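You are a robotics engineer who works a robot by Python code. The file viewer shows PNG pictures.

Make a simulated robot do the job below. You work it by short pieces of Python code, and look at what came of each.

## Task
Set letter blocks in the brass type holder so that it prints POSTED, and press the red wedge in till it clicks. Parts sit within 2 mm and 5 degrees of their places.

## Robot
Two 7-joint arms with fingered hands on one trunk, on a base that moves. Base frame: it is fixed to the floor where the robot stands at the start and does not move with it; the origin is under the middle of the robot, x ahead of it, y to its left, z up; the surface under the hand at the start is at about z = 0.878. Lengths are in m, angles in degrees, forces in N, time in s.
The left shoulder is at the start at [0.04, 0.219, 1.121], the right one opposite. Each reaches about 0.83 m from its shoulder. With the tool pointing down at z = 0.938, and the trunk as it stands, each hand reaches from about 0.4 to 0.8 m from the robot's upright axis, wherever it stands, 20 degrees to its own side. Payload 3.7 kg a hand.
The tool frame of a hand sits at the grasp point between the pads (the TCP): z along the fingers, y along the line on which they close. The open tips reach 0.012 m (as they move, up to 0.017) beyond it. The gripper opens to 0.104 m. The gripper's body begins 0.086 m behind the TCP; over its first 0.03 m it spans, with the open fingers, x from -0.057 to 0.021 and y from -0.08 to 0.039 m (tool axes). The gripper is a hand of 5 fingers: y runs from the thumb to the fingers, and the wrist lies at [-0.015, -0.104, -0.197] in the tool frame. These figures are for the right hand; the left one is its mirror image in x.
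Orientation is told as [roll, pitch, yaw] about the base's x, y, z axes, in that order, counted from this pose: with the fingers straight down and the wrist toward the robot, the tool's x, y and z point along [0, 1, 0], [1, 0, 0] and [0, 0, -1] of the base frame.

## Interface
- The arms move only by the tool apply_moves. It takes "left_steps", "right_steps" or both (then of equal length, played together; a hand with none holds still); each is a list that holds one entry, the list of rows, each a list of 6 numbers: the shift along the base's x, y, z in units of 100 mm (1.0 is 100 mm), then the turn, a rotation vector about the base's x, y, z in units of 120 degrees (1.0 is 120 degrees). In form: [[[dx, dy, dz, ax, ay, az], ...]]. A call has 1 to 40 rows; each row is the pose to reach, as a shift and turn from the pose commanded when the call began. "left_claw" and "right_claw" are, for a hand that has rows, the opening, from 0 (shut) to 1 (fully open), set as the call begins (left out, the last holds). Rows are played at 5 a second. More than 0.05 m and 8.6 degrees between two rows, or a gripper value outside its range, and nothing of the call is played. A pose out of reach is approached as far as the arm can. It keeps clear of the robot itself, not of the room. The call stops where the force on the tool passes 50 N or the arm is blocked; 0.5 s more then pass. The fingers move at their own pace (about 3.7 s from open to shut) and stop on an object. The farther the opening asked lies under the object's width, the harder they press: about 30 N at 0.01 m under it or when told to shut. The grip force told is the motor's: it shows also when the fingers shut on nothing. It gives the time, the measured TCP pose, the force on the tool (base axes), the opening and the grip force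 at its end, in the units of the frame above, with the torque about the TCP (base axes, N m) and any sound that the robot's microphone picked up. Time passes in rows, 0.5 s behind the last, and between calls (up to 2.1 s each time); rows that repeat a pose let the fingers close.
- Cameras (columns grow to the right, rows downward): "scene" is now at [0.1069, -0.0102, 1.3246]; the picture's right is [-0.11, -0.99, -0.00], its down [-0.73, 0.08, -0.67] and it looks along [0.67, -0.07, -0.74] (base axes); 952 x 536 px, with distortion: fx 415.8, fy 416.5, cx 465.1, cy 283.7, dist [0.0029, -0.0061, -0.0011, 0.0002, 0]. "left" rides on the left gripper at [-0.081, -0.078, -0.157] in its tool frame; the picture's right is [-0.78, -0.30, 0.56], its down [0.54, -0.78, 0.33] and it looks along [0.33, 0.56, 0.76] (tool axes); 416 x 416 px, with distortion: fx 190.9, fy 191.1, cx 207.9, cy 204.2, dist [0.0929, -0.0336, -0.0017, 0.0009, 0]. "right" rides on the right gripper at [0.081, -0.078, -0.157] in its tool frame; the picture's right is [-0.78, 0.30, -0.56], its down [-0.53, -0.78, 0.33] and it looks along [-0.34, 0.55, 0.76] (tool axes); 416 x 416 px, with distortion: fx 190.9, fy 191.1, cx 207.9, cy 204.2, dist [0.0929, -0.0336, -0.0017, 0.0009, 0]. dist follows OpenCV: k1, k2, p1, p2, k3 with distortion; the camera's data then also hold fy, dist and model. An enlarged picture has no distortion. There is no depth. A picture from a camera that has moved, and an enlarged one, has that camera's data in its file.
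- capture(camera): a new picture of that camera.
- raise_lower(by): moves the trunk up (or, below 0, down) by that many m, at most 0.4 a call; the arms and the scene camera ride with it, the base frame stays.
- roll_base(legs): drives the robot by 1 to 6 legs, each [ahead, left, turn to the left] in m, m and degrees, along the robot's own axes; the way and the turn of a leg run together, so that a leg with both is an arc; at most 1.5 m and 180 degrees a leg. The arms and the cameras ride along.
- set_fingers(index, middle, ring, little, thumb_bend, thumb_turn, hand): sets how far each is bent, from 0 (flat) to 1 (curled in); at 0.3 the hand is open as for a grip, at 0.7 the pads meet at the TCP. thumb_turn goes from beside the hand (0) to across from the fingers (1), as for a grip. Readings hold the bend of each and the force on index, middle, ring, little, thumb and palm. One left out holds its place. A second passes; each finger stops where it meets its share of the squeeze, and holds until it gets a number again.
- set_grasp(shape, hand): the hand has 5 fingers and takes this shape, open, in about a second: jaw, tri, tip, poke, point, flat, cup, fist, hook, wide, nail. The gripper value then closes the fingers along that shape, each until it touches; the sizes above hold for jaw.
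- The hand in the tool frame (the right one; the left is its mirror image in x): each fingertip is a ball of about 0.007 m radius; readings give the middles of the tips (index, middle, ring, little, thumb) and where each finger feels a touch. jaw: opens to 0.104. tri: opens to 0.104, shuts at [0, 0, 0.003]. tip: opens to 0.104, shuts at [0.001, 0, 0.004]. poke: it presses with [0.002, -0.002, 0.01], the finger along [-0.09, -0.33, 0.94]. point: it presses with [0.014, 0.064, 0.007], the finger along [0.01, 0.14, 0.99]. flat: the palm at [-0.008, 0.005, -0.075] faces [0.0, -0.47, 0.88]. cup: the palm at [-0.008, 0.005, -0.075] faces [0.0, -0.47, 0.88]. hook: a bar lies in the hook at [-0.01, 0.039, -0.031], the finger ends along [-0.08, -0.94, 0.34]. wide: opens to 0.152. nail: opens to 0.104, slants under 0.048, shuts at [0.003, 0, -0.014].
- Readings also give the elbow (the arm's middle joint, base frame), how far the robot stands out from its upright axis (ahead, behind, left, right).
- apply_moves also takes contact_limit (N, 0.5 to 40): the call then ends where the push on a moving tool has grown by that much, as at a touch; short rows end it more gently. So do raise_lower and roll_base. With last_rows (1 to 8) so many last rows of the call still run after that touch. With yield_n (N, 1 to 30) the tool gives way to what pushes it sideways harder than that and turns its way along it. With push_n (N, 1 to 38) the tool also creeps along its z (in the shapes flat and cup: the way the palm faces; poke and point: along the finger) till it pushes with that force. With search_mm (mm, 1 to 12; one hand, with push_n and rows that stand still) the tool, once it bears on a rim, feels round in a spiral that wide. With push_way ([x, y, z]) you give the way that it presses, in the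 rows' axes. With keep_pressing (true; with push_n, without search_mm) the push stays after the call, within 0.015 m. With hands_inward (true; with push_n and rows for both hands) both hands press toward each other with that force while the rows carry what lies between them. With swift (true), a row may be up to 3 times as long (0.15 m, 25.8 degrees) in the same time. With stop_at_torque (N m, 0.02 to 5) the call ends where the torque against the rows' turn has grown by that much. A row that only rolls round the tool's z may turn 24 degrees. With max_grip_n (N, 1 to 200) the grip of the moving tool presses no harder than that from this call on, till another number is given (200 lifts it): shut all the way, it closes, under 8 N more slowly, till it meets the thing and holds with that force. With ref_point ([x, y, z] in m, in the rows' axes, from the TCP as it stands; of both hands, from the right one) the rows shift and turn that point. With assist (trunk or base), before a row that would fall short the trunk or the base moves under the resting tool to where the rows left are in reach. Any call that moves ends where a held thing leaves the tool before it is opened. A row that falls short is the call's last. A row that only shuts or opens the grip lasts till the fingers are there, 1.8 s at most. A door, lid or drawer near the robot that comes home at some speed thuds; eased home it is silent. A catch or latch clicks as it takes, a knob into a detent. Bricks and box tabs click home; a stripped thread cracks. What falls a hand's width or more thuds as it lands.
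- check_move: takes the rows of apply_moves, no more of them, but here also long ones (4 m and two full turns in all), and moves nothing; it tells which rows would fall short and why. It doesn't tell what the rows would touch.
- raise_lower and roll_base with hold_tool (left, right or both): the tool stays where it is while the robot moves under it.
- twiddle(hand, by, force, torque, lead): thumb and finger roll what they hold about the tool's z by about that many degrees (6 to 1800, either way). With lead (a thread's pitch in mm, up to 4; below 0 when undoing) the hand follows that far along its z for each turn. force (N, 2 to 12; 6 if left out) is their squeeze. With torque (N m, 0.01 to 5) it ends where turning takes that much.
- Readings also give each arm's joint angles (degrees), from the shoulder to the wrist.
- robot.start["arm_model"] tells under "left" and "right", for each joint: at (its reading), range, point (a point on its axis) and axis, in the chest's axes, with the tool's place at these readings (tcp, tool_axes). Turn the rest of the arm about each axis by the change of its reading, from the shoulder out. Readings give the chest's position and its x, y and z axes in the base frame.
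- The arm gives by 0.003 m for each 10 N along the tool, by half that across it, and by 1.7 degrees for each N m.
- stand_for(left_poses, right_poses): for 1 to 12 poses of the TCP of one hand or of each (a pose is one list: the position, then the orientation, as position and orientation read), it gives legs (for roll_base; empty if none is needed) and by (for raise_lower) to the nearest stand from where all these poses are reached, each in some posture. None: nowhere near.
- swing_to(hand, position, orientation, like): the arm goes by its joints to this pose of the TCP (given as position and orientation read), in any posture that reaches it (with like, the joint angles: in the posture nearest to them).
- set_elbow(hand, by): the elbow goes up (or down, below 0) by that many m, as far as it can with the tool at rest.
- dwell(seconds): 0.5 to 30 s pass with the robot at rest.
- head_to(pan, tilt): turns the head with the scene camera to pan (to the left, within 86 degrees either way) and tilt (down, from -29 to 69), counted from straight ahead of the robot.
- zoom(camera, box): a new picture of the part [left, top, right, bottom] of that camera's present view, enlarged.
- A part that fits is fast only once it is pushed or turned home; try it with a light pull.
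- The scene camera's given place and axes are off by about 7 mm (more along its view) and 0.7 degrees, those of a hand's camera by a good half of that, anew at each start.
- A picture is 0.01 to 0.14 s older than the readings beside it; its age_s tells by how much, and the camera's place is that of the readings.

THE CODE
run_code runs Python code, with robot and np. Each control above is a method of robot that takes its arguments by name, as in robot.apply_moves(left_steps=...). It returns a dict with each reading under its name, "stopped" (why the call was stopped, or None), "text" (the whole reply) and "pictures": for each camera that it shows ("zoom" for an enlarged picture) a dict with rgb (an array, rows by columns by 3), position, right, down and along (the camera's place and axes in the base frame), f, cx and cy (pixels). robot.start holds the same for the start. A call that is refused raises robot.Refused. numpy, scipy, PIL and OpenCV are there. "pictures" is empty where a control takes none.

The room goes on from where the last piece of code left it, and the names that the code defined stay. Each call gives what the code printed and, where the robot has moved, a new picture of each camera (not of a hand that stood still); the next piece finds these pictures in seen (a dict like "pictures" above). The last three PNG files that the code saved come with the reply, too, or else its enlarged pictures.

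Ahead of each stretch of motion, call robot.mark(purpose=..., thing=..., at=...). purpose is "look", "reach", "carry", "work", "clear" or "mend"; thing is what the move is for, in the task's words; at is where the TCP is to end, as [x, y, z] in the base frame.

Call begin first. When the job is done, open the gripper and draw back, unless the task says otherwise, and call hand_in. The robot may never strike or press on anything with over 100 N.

Request:
begin()

```text
The code runs in /workdir/runs/start0.
clock: 0.0
left_position: [0.5776, 0.1193, 1.1748]
left_orientation: [0.0, 0.1, 0.1]
left_contact_force: [1.1, -0.1, -0.2]
left_torque: [0.01, -0.04, -0.03]
left_width: 0.1033
left_grip_force: 0.1
left_shape: jaw
left_bend: [0.3, 0.3, 0.3, 0.3, 0.3, 0.97]
left_finger forces: [0.0, 0.0, 0.1, 0.0, 0.1, 0.0]
left_fingertips: [[-0.0059, 0.0582, 0.0031], [0.0109, 0.0596, 0.0038], [0.0275, 0.0597, 0.0003], [0.0438, 0.0569, -0.0191], [-0.0006, -0.0584, 0.0023]]
left_joint angles: [104.2, 22.9, -62.2, 75.5, 64.6, -101.5, 45.0]
left_elbow: [0.3233, 0.3249, 1.1999]
right_position: [0.382, -0.2918, 1.2516]
right_orientation: [0.1, 0.0, 0.1]
right_contact_force: [0.2, 0.7, 0.1]
right_torque: [0.01, 0.04, -0.01]
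right_width: 0.1037
right_grip_force: 0.1
right_shape: jaw
right_bend: [0.3, 0.3, 0.3, 0.3, 0.3, 0.97]
right_finger forces: [0.1, 0.0, 0.1, 0.0, 0.0, 0.0]
right_fingertips: [[0.0068, 0.0576, 0.0029], [-0.0115, 0.0586, 0.0042], [-0.0285, 0.0585, 0.0005], [-0.0427, 0.0573, -0.0188], [0.0, -0.0587, 0.0026]]
right_joint angles: [122.5, 57.8, -60.8, 102.6, -86.7, 115.3, -135.1]
right_elbow: [0.1915, -0.4791, 1.229]
trunk travel left (down, up): [-0.358, 0.113]
robot x, y, heading: [-0.001, -0.0017, -0.1]
stands out: [0.654, 0.369, 0.404, 0.555]
chest position: [0.0027, -0.0006, 1.12]
chest axes: [[1.0, 0.0, -0.002], [0.0, 1.0, 0.0009], [0.002, -0.0009, 1.0]]
head pan, tilt: [-6.1, 47.5]
at 0 s; pictures: scene, right, left
```

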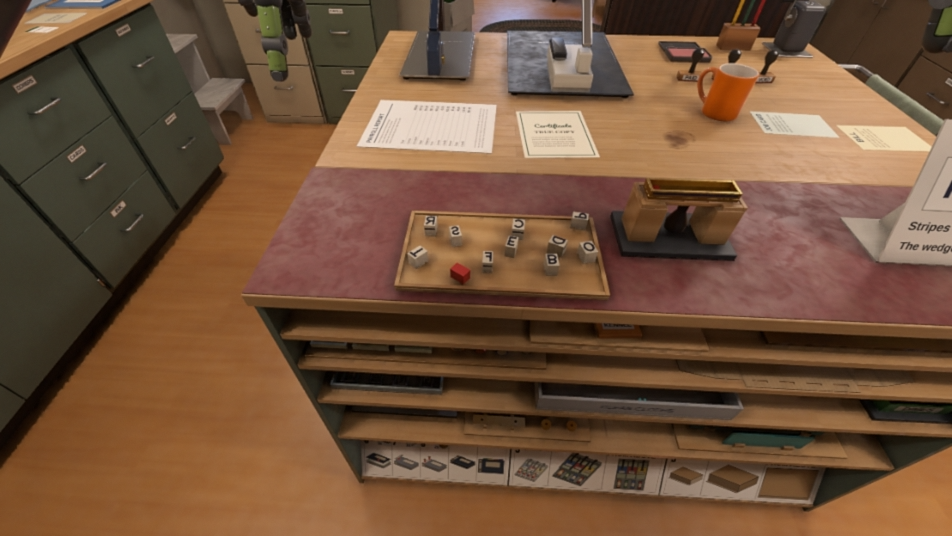

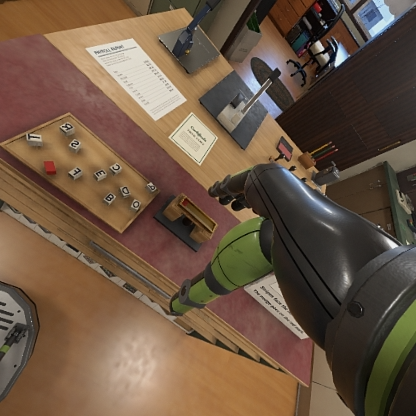

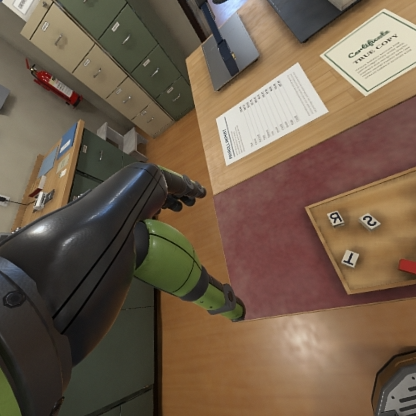

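```python
from PIL import Image
import os
def save(p,name):
    Image.fromarray(p['rgb']).save(name)
r=robot.zoom(camera='scene',box=[390,190,620,310]); print(r['text']); z1=r['pictures']['zoom']; save(z1,'a.png')
r=robot.zoom(camera='scene',box=[600,160,770,275]); z2=r['pictures']['zoom']; save(z2,'b.png')
r=robot.zoom(camera='right',box=[220,250,340,370]); z3=r['pictures']['zoom']; save(z3,'c.png')
print({k:(v if k!='rgb' else v.shape) for k,v in z1.items()})
print(robot.start.keys())
```

```text
4.14 times; it has an f, cx and cy of its own
{'position': array([ 0.1069, -0.0102,  1.3246]), 'right': array([-1.058e-01, -9.944e-01, -7.000e-04]), 'down': array([-0.7349,  0.0787, -0.6736]), 'along': array([ 0.6699, -0.0707, -0.7391]), 'f': 1721.6, 'cx': 311.0, 'cy': 407.3, 'age_s': 0.041, 'rgb': (537, 952, 3)}
dict_keys(['stopped', 'text', 'clock', 'left_position', 'left_orientation', 'left_contact_force', 'left_torque', 'left_width', 'left_grip_force', 'left_shape', 'left_bend', 'left_finger forces', 'left_fingertips', 'left_joint angles', 'left_elbow', 'right_position', 'right_orientation', 'right_contact_force', 'right_torque', 'right_width', 'right_grip_force', 'right_shape', 'right_bend', 'right_finger forces', 'right_fingertips', 'right_joint angles', 'right_elbow', 'trunk travel left (down, up)', 'robot x, y, heading', 'stands out', 'chest position', 'chest axes', 'head pan, tilt', 'pictures', 'arm_model'])
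at 0 s; pictures: a.png, b.png, c.png
```

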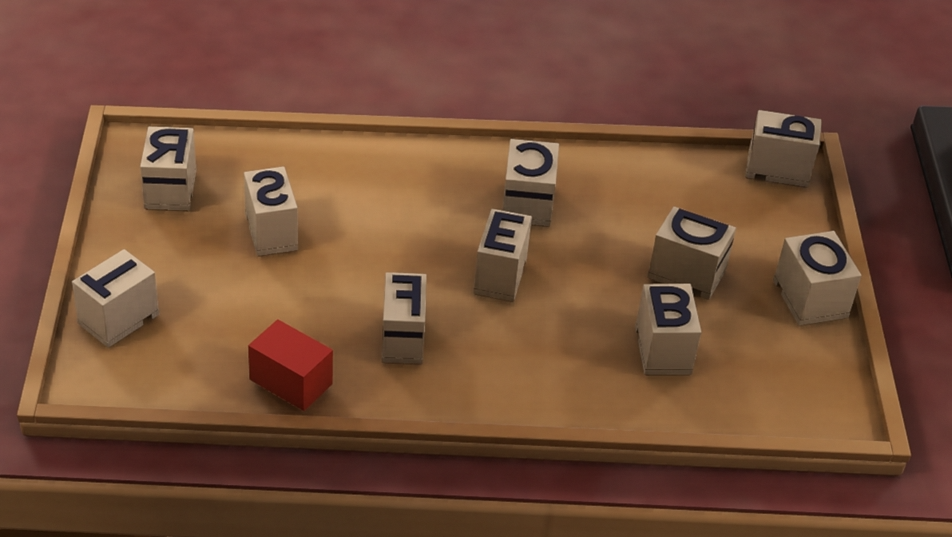

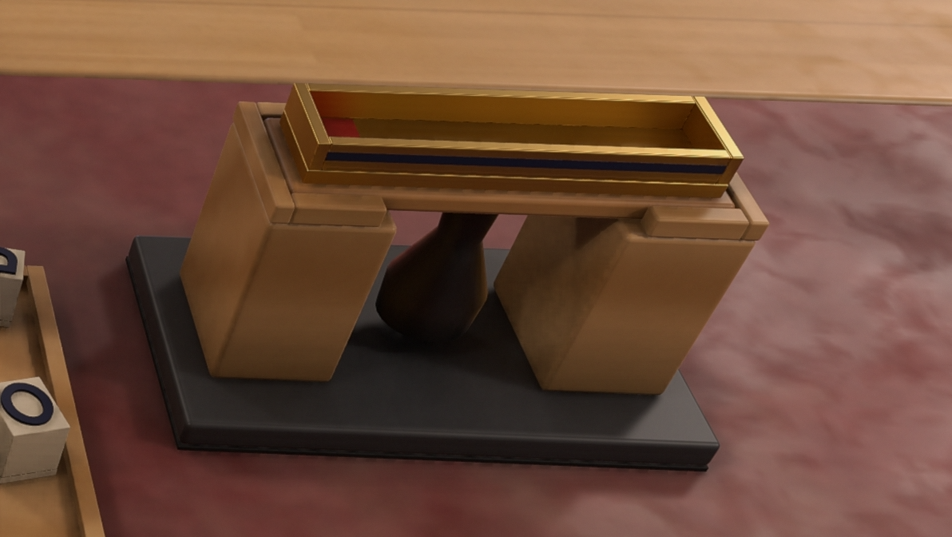

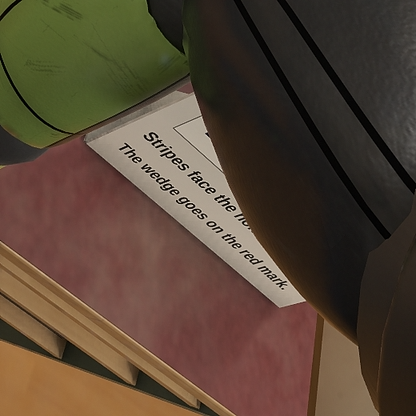

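```python
S0=robot.start['pictures']
robot.mark(purpose='look',thing='instruction card',at=[0.382,-0.2918,1.2516])
r=robot.head_to(pan=-25,tilt=45); print(r['text'])
S1=robot.capture(camera='scene')['pictures']['scene']
print({k:v for k,v in S1.items() if k!='rgb'})
```

```text
clock: 1.2
left_position: [0.578, 0.1192, 1.1748]
left_orientation: [0.1, 0.1, 0.1]
left_contact_force: [-0.3, 0.3, -0.9]
left_torque: [-0.02, 0.01, 0.04]
left_width: 0.1033
left_grip_force: 0.0
left_shape: jaw
left_bend: [0.3, 0.3, 0.3, 0.3, 0.3, 0.97]
left_finger forces: [0.1, 0.0, 0.1, 0.0, 0.1, 0.0]
left_fingertips: [[-0.0059, 0.0582, 0.0031], [0.0109, 0.0596, 0.0038], [0.0275, 0.0597, 0.0003], [0.0438, 0.0569, -0.0191], [-0.0006, -0.0584, 0.0023]]
left_joint angles: [104.3, 22.8, -62.2, 75.3, 64.6, -101.5, 44.9]
left_elbow: [0.3233, 0.3249, 1.1999]
right_position: [0.3824, -0.2919, 1.2514]
right_orientation: [0.1, 0.1, 0.1]
right_contact_force: [0.4, 0.4, -0.3]
right_torque: [0.0, 0.02, 0.0]
right_width: 0.1037
right_grip_force: 0.1
right_shape: jaw
right_bend: [0.3, 0.3, 0.3, 0.3, 0.3, 0.97]
right_finger forces: [0.1, 0.0, 0.0, 0.0, 0.1, 0.0]
right_fingertips: [[0.0068, 0.0576, 0.0029], [-0.0115, 0.0586, 0.0042], [-0.0285, 0.0585, 0.0005], [-0.0427, 0.0573, -0.0188], [0.0, -0.0587, 0.0026]]
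right_joint angles: [122.5, 57.8, -60.8, 102.5, -86.7, 115.2, -135.1]
right_elbow: [0.1915, -0.4791, 1.229]
trunk travel left (down, up): [-0.358, 0.113]
robot x, y, heading: [-0.001, -0.0017, -0.1]
stands out: [0.654, 0.369, 0.403, 0.555]
chest position: [0.0027, -0.0006, 1.12]
chest axes: [[1.0, 0.0, -0.002], [0.0, 1.0, 0.001], [0.002, -0.001, 1.0]]
head pan, tilt: [-25.0, 44.9]
{'position': array([ 0.1017, -0.0381,  1.3285]), 'right': array([-0.422 , -0.9066,  0.    ]), 'down': array([-0.6416,  0.2986, -0.7065]), 'along': array([ 0.6406, -0.2981, -0.7077]), 'f': 415.8, 'cx': 465.1, 'cy': 283.7, 'fy': 416.5, 'dist': array([ 0.0029, -0.0061, -0.0011,  0.0002,  0.    ]), 'model': 'radial', 'age_s': 0.028}
at 1 s; pictures: scene
```

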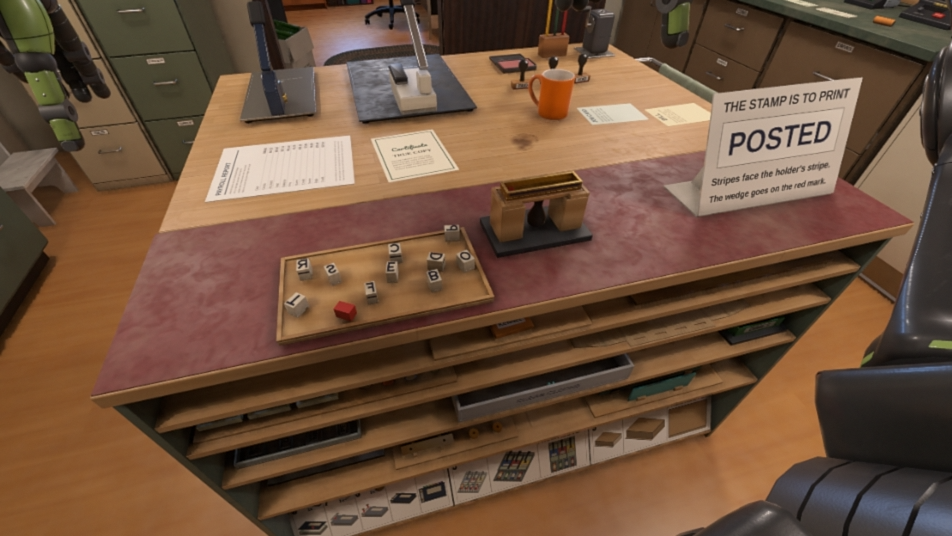

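```python
def Z(cam,box,name=None):
    p=robot.zoom(camera=cam,box=box)['pictures']['zoom']
    if name: save(p,name)
    return p
A1=Z('scene',[275,245,395,325],'a.png')
A2=Z('scene',[370,215,490,300],'b.png')
A3=Z('scene',[480,160,600,235],'c.png')
for p in (A1,A2,A3): print({k:(v if k!='rgb' else v.shape) for k,v in p.items()})
```

```text
{'position': array([ 0.1017, -0.0381,  1.3285]), 'right': array([-0.422 , -0.9066,  0.    ]), 'down': array([-0.6416,  0.2986, -0.7065]), 'along': array([ 0.6406, -0.2981, -0.7077]), 'f': 2791.9, 'cx': 1349.5, 'cy': 259.1, 'age_s': 0.028, 'rgb': (537, 952, 3)}
{'position': array([ 0.1017, -0.0381,  1.3285]), 'right': array([-0.422 , -0.9066,  0.    ]), 'down': array([-0.6416,  0.2986, -0.7065]), 'along': array([ 0.6406, -0.2981, -0.7077]), 'f': 2630.9, 'cx': 698.1, 'cy': 433.5, 'age_s': 0.028, 'rgb': (537, 952, 3)}
{'position': array([ 0.1017, -0.0381,  1.3285]), 'right': array([-0.422 , -0.9066,  0.    ]), 'down': array([-0.6416,  0.2986, -0.7065]), 'along': array([ 0.6406, -0.2981, -0.7077]), 'f': 2983.9, 'cx': -61.1, 'cy': 885.0, 'age_s': 0.028, 'rgb': (537, 952, 3)}
at 1 s; pictures: a.png, b.png, c.png
```

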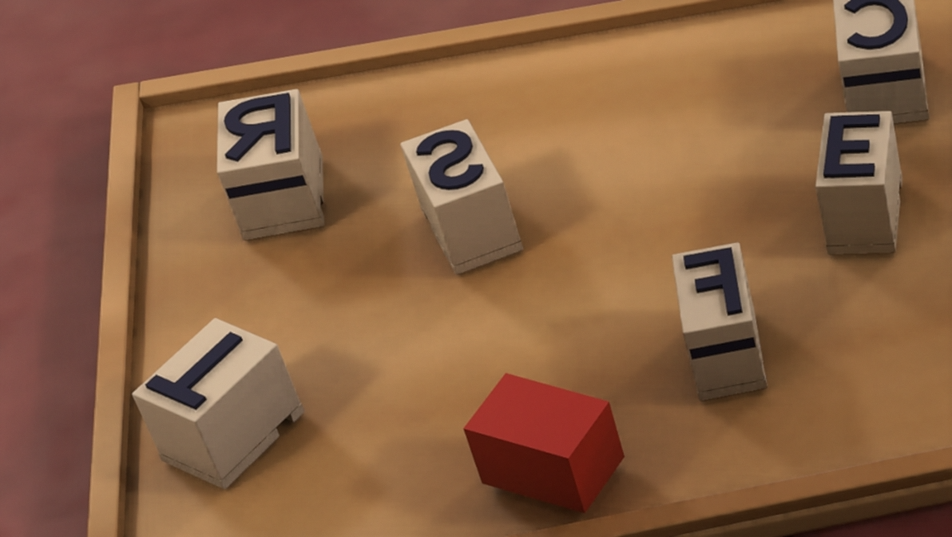

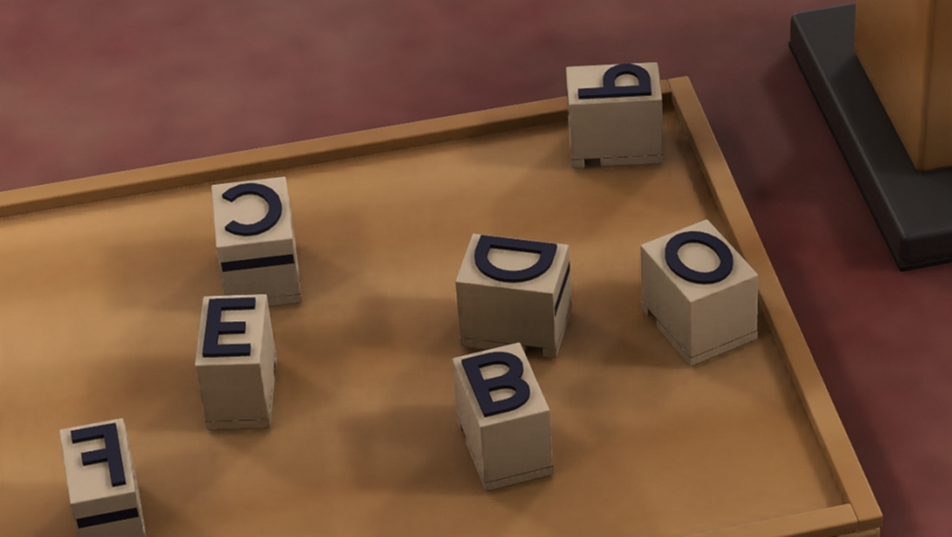

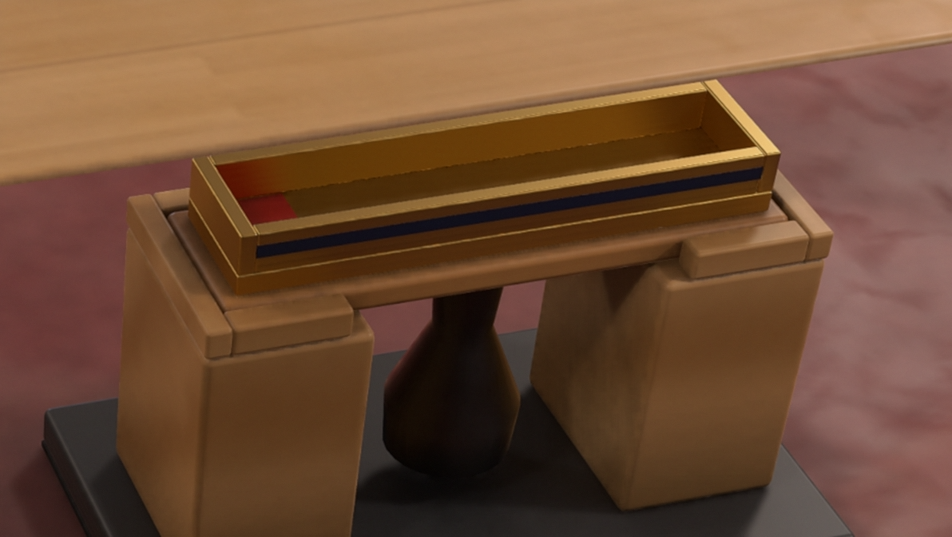

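```python
import pprint
pprint.pprint(robot.start['arm_model'],width=160)
```

```text
{'left': {'at': [104.23, 22.89, -62.15, 75.54, 64.63, -101.48, 44.97],
          'axis': [[0.0, -1.0, 0.0009],
                   [-0.2477, 0.0009, 0.9688],
                   [-0.8925, -0.3892, -0.2278],
                   [0.3951, -0.4311, -0.8112],
                   [-0.4335, 0.6911, -0.5784],
                   [-0.5625, -0.7089, -0.4254],
                   [-0.6037, 0.0006, 0.7972]],
          'point': [[0.0378, 0.1517, 0.0005],
                    [0.0378, 0.2202, 0.0005],
                    [0.1227, 0.2572, 0.0221],
                    [0.3253, 0.3274, 0.0835],
                    [0.3821, 0.2742, 0.1394],
                    [0.4684, 0.1366, 0.2546],
                    [0.5016, 0.1366, 0.2107]],
          'range': [[-66.0, 170.0], [-23.0, 147.0], [-147.0, 147.0], [2.0, 144.0], [-164.0, 164.0], [-115.0, 115.0], [-172.0, 172.0]],
          'slides': [False, False, False, False, False, False, False],
          'tcp': [0.5733, 0.1214, 0.0576],
          'tool_axes': [[-0.0013, 1.0, -0.0017], [1.0, 0.0013, 0.0024], [0.0024, -0.0017, -1.0]]},
 'right': {'at': [122.55, 57.8, -60.83, 102.58, -86.71, 115.26, -135.07],
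           'axis': [[0.0, -1.0, 0.0009],
                    [0.5396, -0.0008, -0.8419],
                    [0.4486, -0.846, 0.2883],
                    [-0.8184, -0.2592, 0.5128],
                    [0.2528, 0.6391, 0.7264],
                    [-0.5621, 0.7081, -0.4273],
                    [0.6043, -0.0011, -0.7967]],
           'point': [[0.0378, -0.1496, 0.0008],
                     [0.0378, -0.2181, 0.0009],
                     [0.0805, -0.2986, 0.0283],
                     [0.1873, -0.4771, 0.1085],
                     [0.2213, -0.4317, 0.1857],
                     [0.2716, -0.3045, 0.3304],
                     [0.3048, -0.3045, 0.2865]],
           'range': [[-66.0, 170.0], [-23.0, 147.0], [-147.0, 147.0], [2.0, 144.0], [-164.0, 164.0], [-115.0, 115.0], [-172.0, 172.0]],
           'slides': [False, False, False, False, False, False, False],
           'tcp': [0.3767, -0.2897, 0.1334],
           'tool_axes': [[0.0007, 1.0, -0.0008], [1.0, -0.0007, 0.0031], [0.0031, -0.0008, -1.0]]}}
at 1 s; pictures: none, as the robot has not moved
```

```python
R1=Z('right',[80,150,170,240],'a.png')
R2=Z('right',[145,180,225,260],'b.png')
L1=Z('left',[316,190,416,290],'c.png')
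for p in (R1,R2,L1): print({k:(v if k!='rgb' else v.shape) for k,v in p.items()})
```

```text
{'position': array([ 0.3038, -0.2101,  1.4094]), 'right': array([ 0.2955, -0.7775,  0.5552]), 'down': array([-0.7779, -0.5332, -0.3327]), 'along': array([ 0.5547, -0.3335, -0.7623]), 'f': 891.4, 'cx': 584.8, 'cy': 249.8, 'age_s': 0.048, 'rgb': (416, 416, 3)}
{'position': array([ 0.3038, -0.2101,  1.4094]), 'right': array([ 0.2955, -0.7775,  0.5552]), 'down': array([-0.7779, -0.5332, -0.3327]), 'along': array([ 0.5547, -0.3335, -0.7623]), 'f': 999.3, 'cx': 326.4, 'cy': 126.1, 'age_s': 0.048, 'rgb': (416, 416, 3)}
{'position': array([0.5009, 0.0357, 1.331 ]), 'right': array([-0.2965, -0.7758, -0.557 ]), 'down': array([-0.7787,  0.534 , -0.3292]), 'along': array([ 0.5529,  0.3362, -0.7624]), 'f': 822.6, 'cx': -438.3, 'cy': 58.9, 'age_s': 0.033, 'rgb': (416, 416, 3)}
at 1 s; pictures: a.png, b.png, c.png
```

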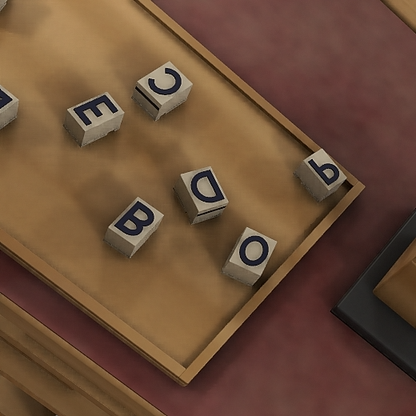

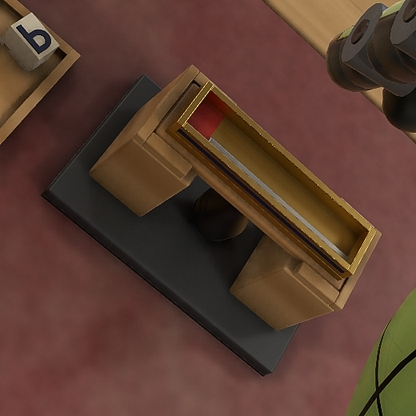

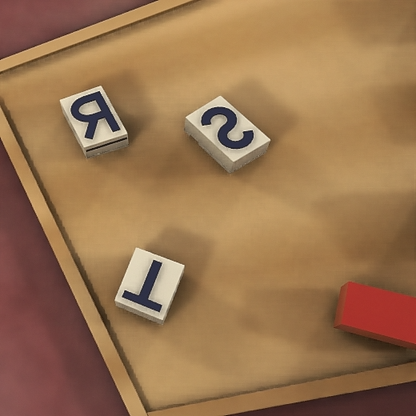

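```python
import cv2
from scipy.spatial.transform import Rotation as Rot
from scipy.optimize import least_squares
np.set_printoptions(precision=4,suppress=True,linewidth=160)
def camR(p):
    M=np.array([p['right'],p['down'],p['along']]).T
    U,_,Vt=np.linalg.svd(M); return U@Vt
def ray(p,u,v):
    if 'dist' in p:
        K=np.array([[p['f'],0,p['cx']],[0,p.get('fy',p['f']),p['cy']],[0,0,1]])
        x,y=cv2.undistortPoints(np.array([[[u,v]]],float),K,np.array(p['dist']))[0,0]
    else: x,y=(u-p['cx'])/p['f'],(v-p['cy'])/p['f']
    d=camR(p)@np.array([x,y,1]); return np.array(p['position']),d/np.linalg.norm(d)
def onz(p,u,v,z):
    o,d=ray(p,u,v); return o+d*(z-o[2])/d[2]
def tri(*obs):
    A=np.zeros((3,3));b=np.zeros(3);rs=[]
    for p,u,v in obs:
        o,d=ray(p,u,v);M=np.eye(3)-np.outer(d,d);A+=M;b+=M@o;rs.append((M,o))
    X=np.linalg.solve(A,b); return X,[round(float(np.linalg.norm(M@(X-o)))*1000,1) for M,o in rs]
def big(p,name,k=2,box=None):
    im=Image.fromarray(p['rgb'])
    if box: im=im.crop(box)
    im.resize((im.width*k,im.height*k),Image.LANCZOS).save(name)
# holder top outer corners
print('FL',tri((A3,240,238),(R2,177,122)))
print('BL',tri((A3,192,158),(R2,208,82)))
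print('BR',tri((A3,716,80),(R2,375,227)))
print('FR',tri((A3,780,153),(R2,351,276)))
print('tray FR top',tri((A2,881,518),(R2,183,384)))
print('tray BR top',tri((A2,688,77),(R2,365,185)))
print('tray BL',tri((A1,114,86),(L1,-20,66)))
for n,a,b in [('T',(133,393),(115,301)),('T',(216,318),(140,247)),('T',(276,345),(184,264)),('T',(196,425),(164,318)),('S',(402,144),(184,122)),('S',(468,120),(222,96)),('S',(502,181),(270,138)),('S',(435,207),(233,164))]:
    print(n,tri((A1,*a),(L1,*b)))
big(R1,'a.png');big(R2,'b.png');big(L1,'c.png')
```

```text
FL (array([ 0.562 , -0.3199,  0.9833]), [1.7, 1.7])
BL (array([ 0.5923, -0.3251,  0.9842]), [1.5, 1.5])
BR (array([ 0.5748, -0.4482,  0.9821]), [2.4, 2.4])
FR (array([ 0.5404, -0.4415,  0.9838]), [1.2, 1.2])
tray FR top (array([ 0.5015, -0.3533,  0.8394]), [73.9, 73.9])
tray BR top (array([ 0.5978, -0.3491,  0.9472]), [89.9, 89.9])
tray BL (array([0.6635, 0.0151, 0.8987]), [1.6, 1.6])
T (array([0.5429, 0.0249, 0.916 ]), [1.2, 1.2])
T (array([0.5571, 0.0059, 0.9162]), [0.5, 0.5])
T (array([ 0.5452, -0.0036,  0.9152]), [0.7, 0.7])
T (array([0.5306, 0.0144, 0.9145]), [0.5, 0.5])
S (array([ 0.5936, -0.0381,  0.9159]), [1.8, 1.8])
S (array([ 0.5959, -0.0539,  0.9158]), [0.6, 0.6])
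S (array([ 0.5737, -0.0563,  0.9155]), [0.6, 0.6])
S (array([ 0.5708, -0.0409,  0.916 ]), [1.2, 1.2])
at 1 s; pictures: a.png, b.png, c.png
```

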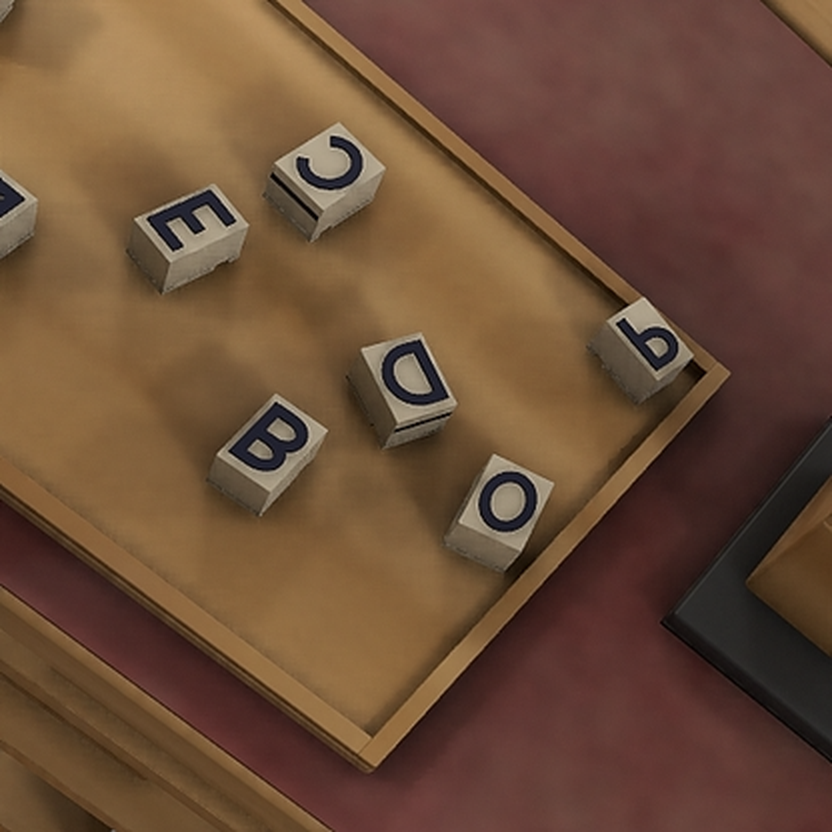

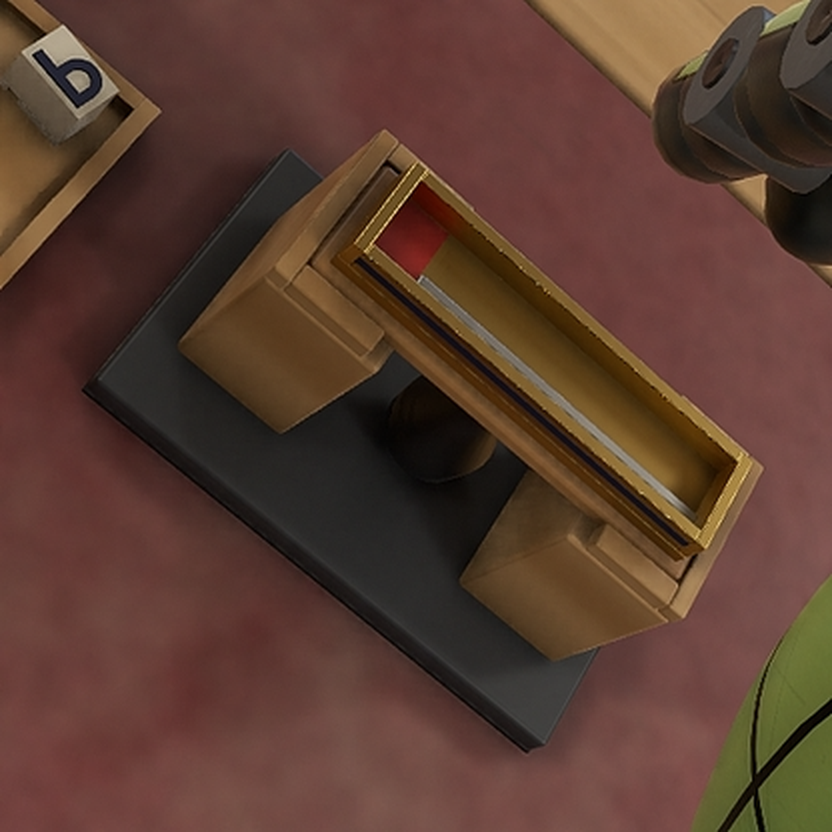

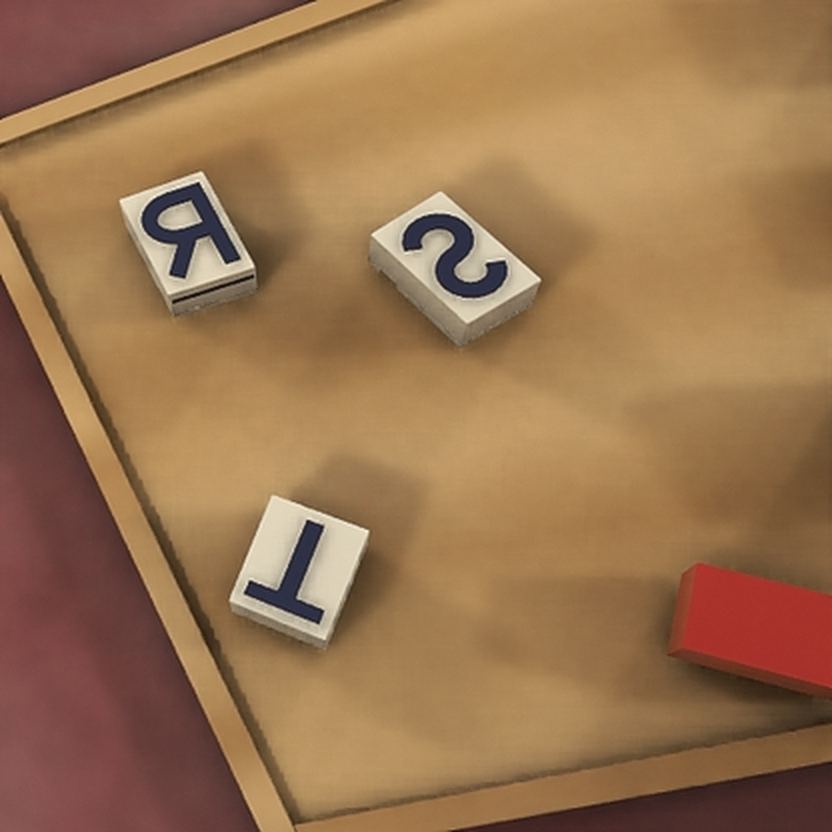

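```python
AM=robot.start['arm_model']
R0=np.array([[0,1,0],[1,0,0],[0,0,-1.]]).T
def toolR(o): return Rot.from_euler('xyz',o,degrees=True).as_matrix()@R0
def rodr(a,t):
    K=np.array([[0,-a[2],a[1]],[a[2],0,-a[0]],[-a[1],a[0],0]]);return np.eye(3)+np.sin(t)*K+(1-np.cos(t))*K@K
AMn={h:dict(at=np.array(m['at']),ax=np.array(m['axis'])/np.linalg.norm(m['axis'],axis=1)[:,None],pt=np.array(m['point']),tcp=np.array(m['tcp']),T=np.array(m['tool_axes']).T,rg=np.array(m['range'])) for h,m in AM.items()}
def fk(h,q):
    m=AMn[h];R=np.eye(3);t=np.zeros(3);P=[];A=[]
    for i in range(7):
        P.append(R@m['pt'][i]+t);A.append(R@m['ax'][i])
        Ri=rodr(m['ax'][i],np.radians(q[i]-m['at'][i]));ti=m['pt'][i]-Ri@m['pt'][i]
        t=R@ti+t;R=R@Ri
    return R@m['tcp']+t,R@m['T'],np.array(P),np.array(A)
def ik(h,p,Rt,q0,it=80,mar=3):
    q=np.array(q0,float);rg=AMn[h]['rg']
    for k in range(it):
        x,R,P,A=fk(h,q)
        e=np.r_[p-x,0.3*Rot.from_matrix(Rt@R.T).as_rotvec()]
        if np.linalg.norm(e)<3e-4: return q,True
        J=np.vstack([np.cross(A,x-P).T,0.3*A.T])
        free=np.ones(7,bool)
        for _ in range(3):
            Jf=J*free
            dq=np.degrees(Jf.T@np.linalg.solve(Jf@Jf.T+1e-4*np.eye(6),e))
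            bad=((q<=rg[:,0]+mar+1e-6)&(dq<0))|((q>=rg[:,1]-mar-1e-6)&(dq>0))
            if not (bad&free).any():break
            free&=~bad
        s=min(1,20/np.abs(dq).max());q=np.clip(q+s*dq,rg[:,0]+mar,rg[:,1]-mar)
    return q,False
sc=S0['scene']
for uv in [(244,294),(951,324)]: print('table edge',onz(sc,*uv,0.878))
print('table edge',onz(S1,912,224,0.878), 'sign',onz(S1,699,216,0.878),onz(S1,833,193,0.878),onz(S1,664,187,0.878))
print('base front',onz(S0['right'],37,320,0.2),onz(S0['right'],20,288,0.2),onz(S0['right'],30,365,0.2),onz(S0['left'],375,370,0.2),onz(S0['left'],405,350,0.2))
import time
t=time.time()
rng=np.random.default_rng(0)
def sols(h,p,yaw,chest,head=0,n=12):
    Rc=Rot.from_euler('z',head,degrees=True).as_matrix()
    out=[]
    for k in range(n):
        rg=AMn[h]['rg'];q0=rng.uniform(rg[:,0],rg[:,1]);q0[:4]=np.array([80,40,-50,70])+rng.normal(0,25,4)
        q,ok=ik(h,Rc.T@(np.array(p)-chest),Rc.T@toolR([0,0,yaw]),np.clip(q0,rg[:,0]+3,rg[:,1]-3),it=50)
        if ok: out.append(q)
    return out
for name,p in [('holder',[0.567,-0.385,0.99]),('S',[0.583,-0.047,0.91]),('O',[0.54,-0.25,0.91])]:
    for cz in (1.12,1.23):
        print(name,cz,[(y,len(sols('right',p,y,np.array([0.003,0,cz]),n=6))) for y in range(-180,180,20)])
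print(time.time()-t)
```

```text
table edge [0.5252 0.2617 0.878 ]
table edge [ 0.3685 -0.6931  0.878 ]
table edge [ 0.3071 -1.0173  0.878 ] sign [ 0.487  -0.6882  0.878 ] [ 0.4318 -0.9855  0.878 ] [ 0.5882 -0.7009  0.878 ]
base front [ 0.1818 -0.1958  0.2   ] [ 0.2652 -0.0678  0.2   ] [ 0.0442 -0.2708  0.2   ] [0.2511 0.1396 0.2   ] [0.2835 0.0135 0.2   ]
code7:28: RuntimeWarning: divide by zero encountered in scalar divide
  s=min(1,20/np.abs(dq).max());q=np.clip(q+s*dq,rg[:,0]+mar,rg[:,1]-mar)
holder 1.12 [(-180, 0), (-160, 0), (-140, 0), (-120, 6), (-100, 5), (-80, 4), (-60, 5), (-40, 6), (-20, 5), (0, 1), (20, 3), (40, 4), (60, 6), (80, 2), (100, 0), (120, 0), (140, 0), (160, 0)]
holder 1.23 [(-180, 0), (-160, 0), (-140, 2), (-120, 5), (-100, 4), (-80, 5), (-60, 3), (-40, 6), (-20, 5), (0, 5), (20, 6), (40, 3), (60, 3), (80, 4), (100, 0), (120, 0), (140, 0), (160, 0)]
S 1.12 [(-180, 0), (-160, 0), (-140, 0), (-120, 0), (-100, 0), (-80, 5), (-60, 3), (-40, 6), (-20, 6), (0, 3), (20, 6), (40, 4), (60, 6), (80, 4), (100, 5), (120, 0), (140, 0), (160, 0)]
S 1.23 [(-180, 0), (-160, 0), (-140, 0), (-120, 0), (-100, 0), (-80, 4), (-60, 4), (-40, 5), (-20, 5), (0, 4), (20, 4), (40, 3), (60, 2), (80, 3), (100, 2), (120, 0), (140, 0), (160, 0)]
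O 1.12 [(-180, 0), (-160, 4), (-140, 5), (-120, 1), (-100, 2), (-80, 5), (-60, 5), (-40, 4), (-20, 4), (0, 5), (20, 6), (40, 3), (60, 5), (80, 4), (100, 5), (120, 4), (140, 4), (160, 0)]
O 1.23 [(-180, 0), (-160, 3), (-140, 4), (-120, 3), (-100, 4), (-80, 5), (-60, 5), (-40, 6), (-20, 4), (0, 4), (20, 3), (40, 4), (60, 4), (80, 3), (100, 3), (120, 4), (140, 2), (160, 0)]
5.331590414047241
at 1 s; pictures: none, as the robot has not moved
```

```python
for h in ('right','left'):
    x,R,P,A=fk(h,np.zeros(7));print(h,x);print(R);print(P);print(A)
r=robot.check_move(right_steps=[[[1.5,0.4,-2.5,0,0,0],[1.5,0.4,-2.5,0,0,-0.75],[1.5,0.4,-2.5,0,0,-1.25]]]);print(r['text']);print({k:v for k,v in r.items() if k!='text'})
r=robot.check_move(right_steps=[[[1.5,0.4,-2.5,0,0,0],[1.5,0.4,-2.5,0,0,0.5],[1.5,0.4,-2.5,0,0,0.75],[1.5,0.4,-2.5,0,0,1.0]]]);print(r['text'])
```

```text
right [ 0.0041 -0.2039 -0.8297]
[[-0.0002  0.7997 -0.6004]
 [ 1.     -0.0003 -0.0008]
 [-0.0008 -0.6004 -0.7997]]
[[ 0.0378 -0.1496  0.0008]
 [ 0.0378 -0.2181  0.0008]
 [ 0.038  -0.2182 -0.0943]
 [ 0.0584 -0.2184 -0.3163]
 [ 0.0386 -0.2185 -0.41  ]
 [ 0.0389 -0.2186 -0.6092]
 [ 0.039  -0.2188 -0.6642]]
[[ 0.     -1.      0.0009]
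 [-1.     -0.     -0.0019]
 [ 0.0018 -0.001  -1.    ]
 [ 0.     -1.      0.001 ]
 [ 0.0019 -0.0009 -1.    ]
 [ 0.0001 -1.      0.0009]
 [ 0.0018 -0.0008 -1.    ]]
left [ 0.0041  0.2045 -0.8301]
[[-0.      0.7999 -0.6002]
 [ 1.     -0.0004 -0.0006]
 [-0.0007 -0.6002 -0.7999]]
[[ 0.0378  0.1517  0.0005]
 [ 0.0379  0.2202  0.0004]
 [ 0.038   0.2201 -0.0947]
 [ 0.0584  0.22   -0.3168]
 [ 0.0386  0.2198 -0.4105]
 [ 0.039   0.2197 -0.6097]
 [ 0.0391  0.2197 -0.6647]]
[[ 0.     -1.      0.0009]
 [ 1.      0.      0.002 ]
 [-0.0019  0.0008  1.    ]
 [ 0.     -1.      0.0008]
 [-0.0019  0.0008  1.    ]
 [ 0.     -1.      0.0008]
 [-0.002   0.0008  1.    ]]
every row is in reach
right fingertips at the last pose, as now bent (base frame): [[0.483, -0.285, 0.999], [0.474, -0.271, 0.998], [0.465, -0.256, 1.002], [0.459, -0.242, 1.021], [0.581, -0.221, 1.0]]
{'stopped': None, 'every row is in reach': '', 'right fingertips at the last pose, as now bent (base frame)': [[0.483, -0.285, 0.999], [0.474, -0.271, 0.998], [0.465, -0.256, 1.002], [0.459, -0.242, 1.021], [0.581, -0.221, 1.0]], 'pictures': {}}
right hand would fall short: row 2, 3, 4 (row 2: joint 7 at its end (1 is at the shoulder); short by 0.002 m and 27.0 degrees; another posture of the arm reaches the last pose; with assist the robot looks for a place from which the rows are in reach)
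right fingertips at the last pose, as now bent (base frame): [[0.496, -0.204, 0.999], [0.51, -0.194, 0.998], [0.525, -0.186, 1.002], [0.539, -0.18, 1.021], [0.56, -0.302, 1.0]]
at 1 s; pictures: scene
```

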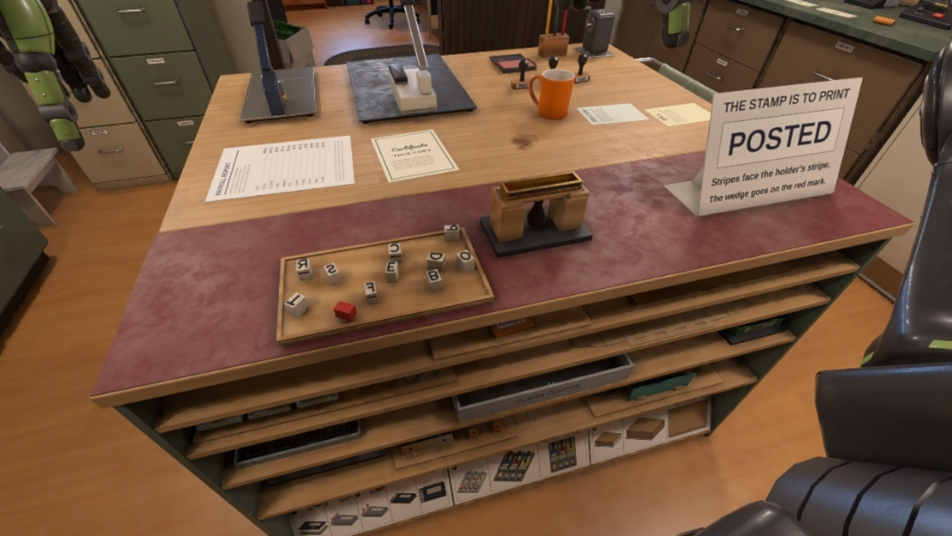

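```python
def Rx(t):c,s=np.cos(t),np.sin(t);return np.array([[1,0,0],[0,c,-s],[0,s,c]])
def Ry(t):c,s=np.cos(t),np.sin(t);return np.array([[c,0,s],[0,1,0],[-s,0,c]])
def Rz(t):c,s=np.cos(t),np.sin(t);return np.array([[c,-s,0],[s,c,0],[0,0,1]])
Z0={}
for h in ('right','left'):
    x,R,P,A=fk(h,np.zeros(7));Z0[h]=dict(S=P[1],T=R,w=R.T@(P[5]-x))
PS=np.radians(np.arange(-180,180,4))
def aik(h,p,Rt,sg6):
    s=-1 if h=='right' else 1
    z=Z0[h];W=p+Rt@z['w']-z['S'];d=np.linalg.norm(W)
    u=np.array([0.02,0,-0.3171]);f=np.array([-0.02,0,-0.2929]);lu,lf=np.linalg.norm(u),np.linalg.norm(f)
    c=(d*d-lu*lu-lf*lf)/(2*lu*lf)
    if abs(c)>0.995:return None
    q4=np.arccos(c)+np.arctan(0.02/0.3171)+np.arctan(0.02/0.2929)
    w0=u+Ry(-q4)@f;n=W/d
    e1=w0/d;e2=u-e1*(u@e1);e2/=np.linalg.norm(e2);B0=np.array([e1,e2,np.cross(e1,e2)]).T
    g=np.array([0,0,-1.]);g=g-n*(g@n);g/=np.linalg.norm(g);k=s*np.cross(n,g)
    E2=np.cos(PS)[:,None]*g+np.sin(PS)[:,None]*k
    B=np.stack([np.broadcast_to(n,E2.shape),E2,np.cross(n,E2)],axis=2)
    R3=B@B0.T
    e=Rot.from_matrix(R3).as_euler('YXZ')
    Rw=np.transpose(R3@Ry(-q4),(0,2,1))@(Rt@z['T'].T)
    w=Rot.from_matrix(Rw).as_euler('ZYZ')
    if sg6>0: w=np.c_[w[:,0]+np.pi,-w[:,1],w[:,2]+np.pi]
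    q=np.degrees(np.c_[-e[:,0],s*e[:,1],s*e[:,2],np.full(len(PS),q4),s*w[:,0],-w[:,1],s*w[:,2]])
    q=(q+180)%360-180
    rg=AMn[h]['rg'];m=np.minimum(q-rg[:,0],rg[:,1]-q).min(1)
    return q,m,R3@u+z['S']
q,m,el=aik('right',AMn['right']['tcp'],AMn['right']['T'],1)
i=np.abs(q-AMn['right']['at']).sum(1).argmin();print(q[i],np.degrees(PS[i]),el[i])
import warnings;warnings.simplefilter('ignore')
yaws=np.arange(-180,180,10)
for sg in (1,-1):
  for dz in (-0.32,-0.24,-0.13):
    print('sg',sg,'dz',dz,' yaw -180..170')
    for x in (0.35,0.42,0.5):
        line=''
        for y in (0.1,-0.1,-0.3,-0.5):
            st=''
            for yw in yaws:
                o=aik('right',np.array([x,y,dz]),toolR([0,0,yw]),sg)
                if o is None: st+=' ';continue
                ok=(np.degrees(PS)>-10)&(np.degrees(PS)<130)
                mm=o[1][ok].max();st+='#' if mm>10 else '+' if mm>2 else '.'
            line+=f' y{y:+.1f}|'+st[:18]+'|'+st[18:]+'|'
        print(x,line)
```

```text
[ 124.9648   58.3998  -63.9755  102.5949  -85.582   113.8766 -135.1121] 59.99999999999999 [ 0.1815 -0.4788  0.112 ]
sg 1 dz -0.32  yaw -180..170
0.35  y+0.1|##+++......++++###|##################| y-0.1|#################+|+++++#############| y-0.3|#############+++++|++################| y-0.5|##################|##################|
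0.42  y+0.1|+.    .....+++####|#################+| y-0.1|##################|##################| y-0.3|##################|##################| y-0.5|##################|##################|
0.5  y+0.1|           ..++###|#############+    | y-0.1|##################|##################| y-0.3|##################|##################| y-0.5|   ###############|########          |
sg 1 dz -0.24  yaw -180..170
0.35  y+0.1|##++++.....++++###|##################| y-0.1|###############+++|...+++#+##########| y-0.3|###########+++....|.+++##############| y-0.5|+++++++###########|###############+++|
0.42  y+0.1|++.........+++####|##################| y-0.1|##################|######+###########| y-0.3|##################|###+##############| y-0.5|+++###############|#############+++++|
0.5  y+0.1|          ..++####|######+#######    | y-0.1|#+++++############|##################| y-0.3|+++###############|#################+| y-0.5|  +###############|#########         |
sg 1 dz -0.13  yaw -180..170
0.35  y+0.1|##+++......++++###|########+#########| y-0.1|###############+++|++++++#+##########| y-0.3|++++++#####+++....|++++.+############| y-0.5|..........++######|.+########+++.....|
0.42  y+0.1|+..........+++####|#######++########+| y-0.1|##+++++++#########|######+###########| y-0.3|+++++++###########|###..############+| y-0.5|...++++++#########|.+#########++.....|
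0.5  y+0.1|          ..+++###|######+#######    | y-0.1|.......++#########|#####.##########++| y-0.3|....+++###########|###++#########++..| y-0.5|  ..++############|+########         |
sg -1 dz -0.32  yaw -180..170
0.35  y+0.1|##+++......++++###|##################| y-0.1|########+...+####+|+++++#############| y-0.3|####++...+###+++++|++################| y-0.5|...++#############|#################+|
0.42  y+0.1|+.    .....+++####|#################+| y-0.1|#####++...+#######|##################| y-0.3|###+...++#########|##################| y-0.5|..+###############|###############++.|
0.5  y+0.1|           ..++###|#############+    | y-0.1|##+....+##########|##################| y-0.3|+...++############|##################| y-0.5|   ###############|########          |
sg -1 dz -0.24  yaw -180..170
0.35  y+0.1|##++++.....++++###|##################| y-0.1|#######++...+##+++|...+++############| y-0.3|####++...+#+++....|.+++##############| y-0.5|...++++###########|###############+++|
0.42  y+0.1|++.........+++####|##################| y-0.1|#####++...+#######|##################| y-0.3|##++...+##########|##################| y-0.5|..+###############|#############++++.|
0.5  y+0.1|          ..++####|##############    | y-0.1|#+++...+##########|##################| y-0.3|++..++############|#################+| y-0.5|  +###############|#########         |
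sg -1 dz -0.13  yaw -180..170
0.35  y+0.1|##+++......++++###|##################| y-0.1|######++..++###+++|++++++############| y-0.3|+++++..++##+++....|+++###############| y-0.5|..........++######|##########+++.....|
0.42  y+0.1|+..........+++####|#################+| y-0.1|##++++..++########|##################| y-0.3|+++...+###########|#################+| y-0.5|...++++++#########|###########++.....|
0.5  y+0.1|          ..+++###|##############    | y-0.1|.......++#########|################++| y-0.3|....+++###########|##############++..| y-0.5|  ..++############|#########         |
at 1 s; pictures: none, as the robot has not moved
```

```python
# top corners, in order: foot-a, foot-b, head-b, head-a
C0={'T':(A1,[(216,318),(276,345),(196,425),(133,393)]),'S':(A1,[(402,144),(468,120),(502,181),(435,207)]),
'E':(A2,[(203,297),(267,294),(261,361),(196,363)]),'D':(A2,[(569,244),(556,292),(457,282),(473,235)]),
'O':(A2,[(641,245),(707,221),(758,275),(691,300)]),'P':(A2,[(569,104),(566,67),(657,62),(662,98)]),
'W':(A1,[(568,458),(609,402),(507,373),(464,429)])}
B0={}
for n,(p,cs) in C0.items():
    X=np.array([onz(p,*c,0.912) for c in cs]);u=(X[2]+X[3]-X[0]-X[1])/2;w=(X[0]-X[1]+X[3]-X[2])/2
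    B0[n]=(X.mean(0),np.degrees(np.arctan2(u[1],u[0])));print(n,X.mean(0),round(B0[n][1],1),round(np.linalg.norm(u)*1e3,1),round(np.linalg.norm(w)*1e3,1))
cur=np.array([0.382,-0.2918,1.2516])
def emu(stand,seq):
    bx,by,hd,dz=stand;Rc=Rz(np.radians(hd));rows=[]
    pts=[(cur,0.)]+[(Rc.T@(np.array(p)-[bx,by,dz]),y-hd) for p,y in seq]
    idx=[]
    for (p0,y0),(p1,y1) in zip(pts[:-1],pts[1:]):
        n=max(1,int(np.ceil(abs(y1-y0)/30)))
        for k in range(1,n+1):
            p=p0+(p1-p0)*k/n;y=y0+(y1-y0)*k/n;y=(y+180)%360-180
            rows.append([*((p-cur)*10),0,0,y/120])
        idx.append(len(rows))
    t=robot.check_move(right_steps=[np.array(rows).tolist()])['text'].split('\n')[0]
    return t if 'every' in t else str(idx)+t[28:190]
H=np.array([0.567,-0.385,0.99]);hl=np.array([0.162,0.987,0]);up=np.array([0,0,1.])
off=dict(P=-0.05,O=-0.033,S=-0.016,T=0,E=0.016,D=0.033,W=0.05)
for stand in [(0.10,0.05,-9,0.11),(0.10,0.0,0,0.11),(0.11,0.08,0,0.11)]:
    print(stand)
    for n in 'POSTEDW':
        p,y=B0[n];h=H+hl*off[n];y=y-360 if y>0 else y
        if n=='W':y+=180
        print(n,round(y),emu(stand,[(h+0.04*up,-9),(p+0.1*up,y),(p,y),(p+0.1*up,y),(h+0.04*up,-9),(h,-9)]))
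    p,y=B0['D'];h=H+hl*off['D']
    print('D+',emu(stand,[(h+0.04*up,-9),(p+0.1*up,y),(p,y),(p+0.1*up,y),(h+0.04*up,-9),(h,-9)]))
    y-=180
    print('DB',emu(stand,[(h+0.04*up,-9),(p+0.1*up,y),(p,y),(p+0.1*up,y),(h+0.04*up,-189),(h,-189)]))
```

```text
T [0.5478 0.0101 0.912 ] 129.2 23.7 16.9
S [ 0.5884 -0.0484  0.912 ] -174.1 23.1 15.0
E [ 0.5559 -0.1297  0.912 ] 158.4 22.8 14.9
D [ 0.5495 -0.1979  0.912 ] 56.7 23.7 17.4
O [ 0.5318 -0.2386  0.912 ] -173.5 23.1 18.2
P [ 0.6039 -0.2478  0.912 ] -109.4 23.8 15.4
W [ 0.5072 -0.0479  0.912 ] 45.8 23.5 15.9
(0.1, 0.05, -9, 0.11)
P -109 every row is in reach
O -173 every row is in reach
S -174 [1, 7, 8, 9, 15, 16] row 8 (row 8: joint 6 at its end (1 is at the shoulder); short by 0.02 m and 0.0 degrees; another posture of the arm reaches the last pose; with assist the robot
T -231 [1, 9, 10, 11, 19, 20] row 8, 9, 10, 11, 12, 13 (row 8: joint 7 at its end (1 is at the shoulder); short by 0.016 m and 103.0 degrees; another posture of the arm reaches the last pose;
E -202 [1, 8, 9, 10, 17, 18] row 8, 9, 10, 11 (row 8: joint 7 at its end (1 is at the shoulder); short by 0.014 m and 114.0 degrees; another posture of the arm reaches the last pose; with as
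D -303 [1, 11, 12, 13, 23, 24] row 8, 9, 10, 11, 12, 13, 14, 15, 16, 17 (row 8: joint 7 at its end (1 is at the shoulder); short by 0.005 m and 114.0 degrees; another posture of the arm reache
W -134 every row is in reach
D+ [1, 4, 5, 6, 9, 10] row 3, 4, 5, 6, 7 (row 3: joint 7 at its end (1 is at the shoulder); short by 0.016 m and 7.0 degrees; another posture of the arm reaches the last pose; with ass
DB every row is in reach
(0.1, 0.0, 0, 0.11)
P -109 every row is in reach
O -173 every row is in reach
S -174 every row is in reach
T -231 [1, 9, 10, 11, 19, 20] row 8, 9, 10, 11, 12, 13 (row 8: joint 7 at its end (1 is at the shoulder); short by 0.014 m and 94.0 degrees; another posture of the arm reaches the last pose; 
E -202 [1, 8, 9, 10, 17, 18] row 8, 9, 10, 11 (row 8: joint 7 at its end (1 is at the shoulder); short by 0.01 m and 105.0 degrees; another posture of the arm reaches the last pose; with ass
D -303 [1, 11, 12, 13, 23, 24] row 7, 8, 9, 10, 11, 12, 13, 14, 15, 16, 17, 18 (row 7: joint 7 at its end (1 is at the shoulder); short by 0.005 m and 138.0 degrees; another posture of the arm
W -134 every row is in reach
D+ [1, 4, 5, 6, 9, 10] row 4, 5, 6, 7 (row 4: joint 7 at its end (1 is at the shoulder); short by 0.034 m and 15.0 degrees; another posture of the arm reaches the last pose; with assis
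DB [1, 5, 6, 7, 10, 11] row 10, 11 (row 10: joint 7 at its end (1 is at the shoulder); short by 0.025 m and 144.0 degrees; another posture of the arm reaches the last pose; with assist 
(0.11, 0.08, 0, 0.11)
P -109 every row is in reach
O -173 every row is in reach
S -174 every row is in reach
T -231 [1, 9, 10, 11, 19, 20] row 8, 9, 10, 11, 12, 13 (row 8: joint 7 at its end (1 is at the shoulder); short by 0.015 m and 102.0 degrees; another posture of the arm reaches the last pose;
E -202 [1, 8, 9, 10, 17, 18] row 8, 9, 10, 11 (row 8: joint 7 at its end (1 is at the shoulder); short by 0.011 m and 115.0 degrees; another posture of the arm reaches the last pose; with as
D -303 [1, 11, 12, 13, 23, 24] row 7, 8, 9, 10, 11, 12, 13, 14, 15, 16, 17, 18 (row 7: joint 7 at its end (1 is at the shoulder); short by 0.007 m and 150.0 degrees; another posture of the arm
W -134 every row is in reach
D+ [1, 4, 5, 6, 9, 10] row 3, 4, 5, 6, 7, 8 (row 3: joint 7 at its end (1 is at the shoulder); short by 0.028 m and 12.0 degrees; another posture of the arm reaches the last pose; with
DB [1, 5, 6, 7, 10, 11] row 10, 11 (row 10: joint 3, 7 at its end (1 is at the shoulder); short by 0.026 m and 155.0 degrees; another posture of the arm reaches the last pose; with assi
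at 1 s; pictures: scene
```

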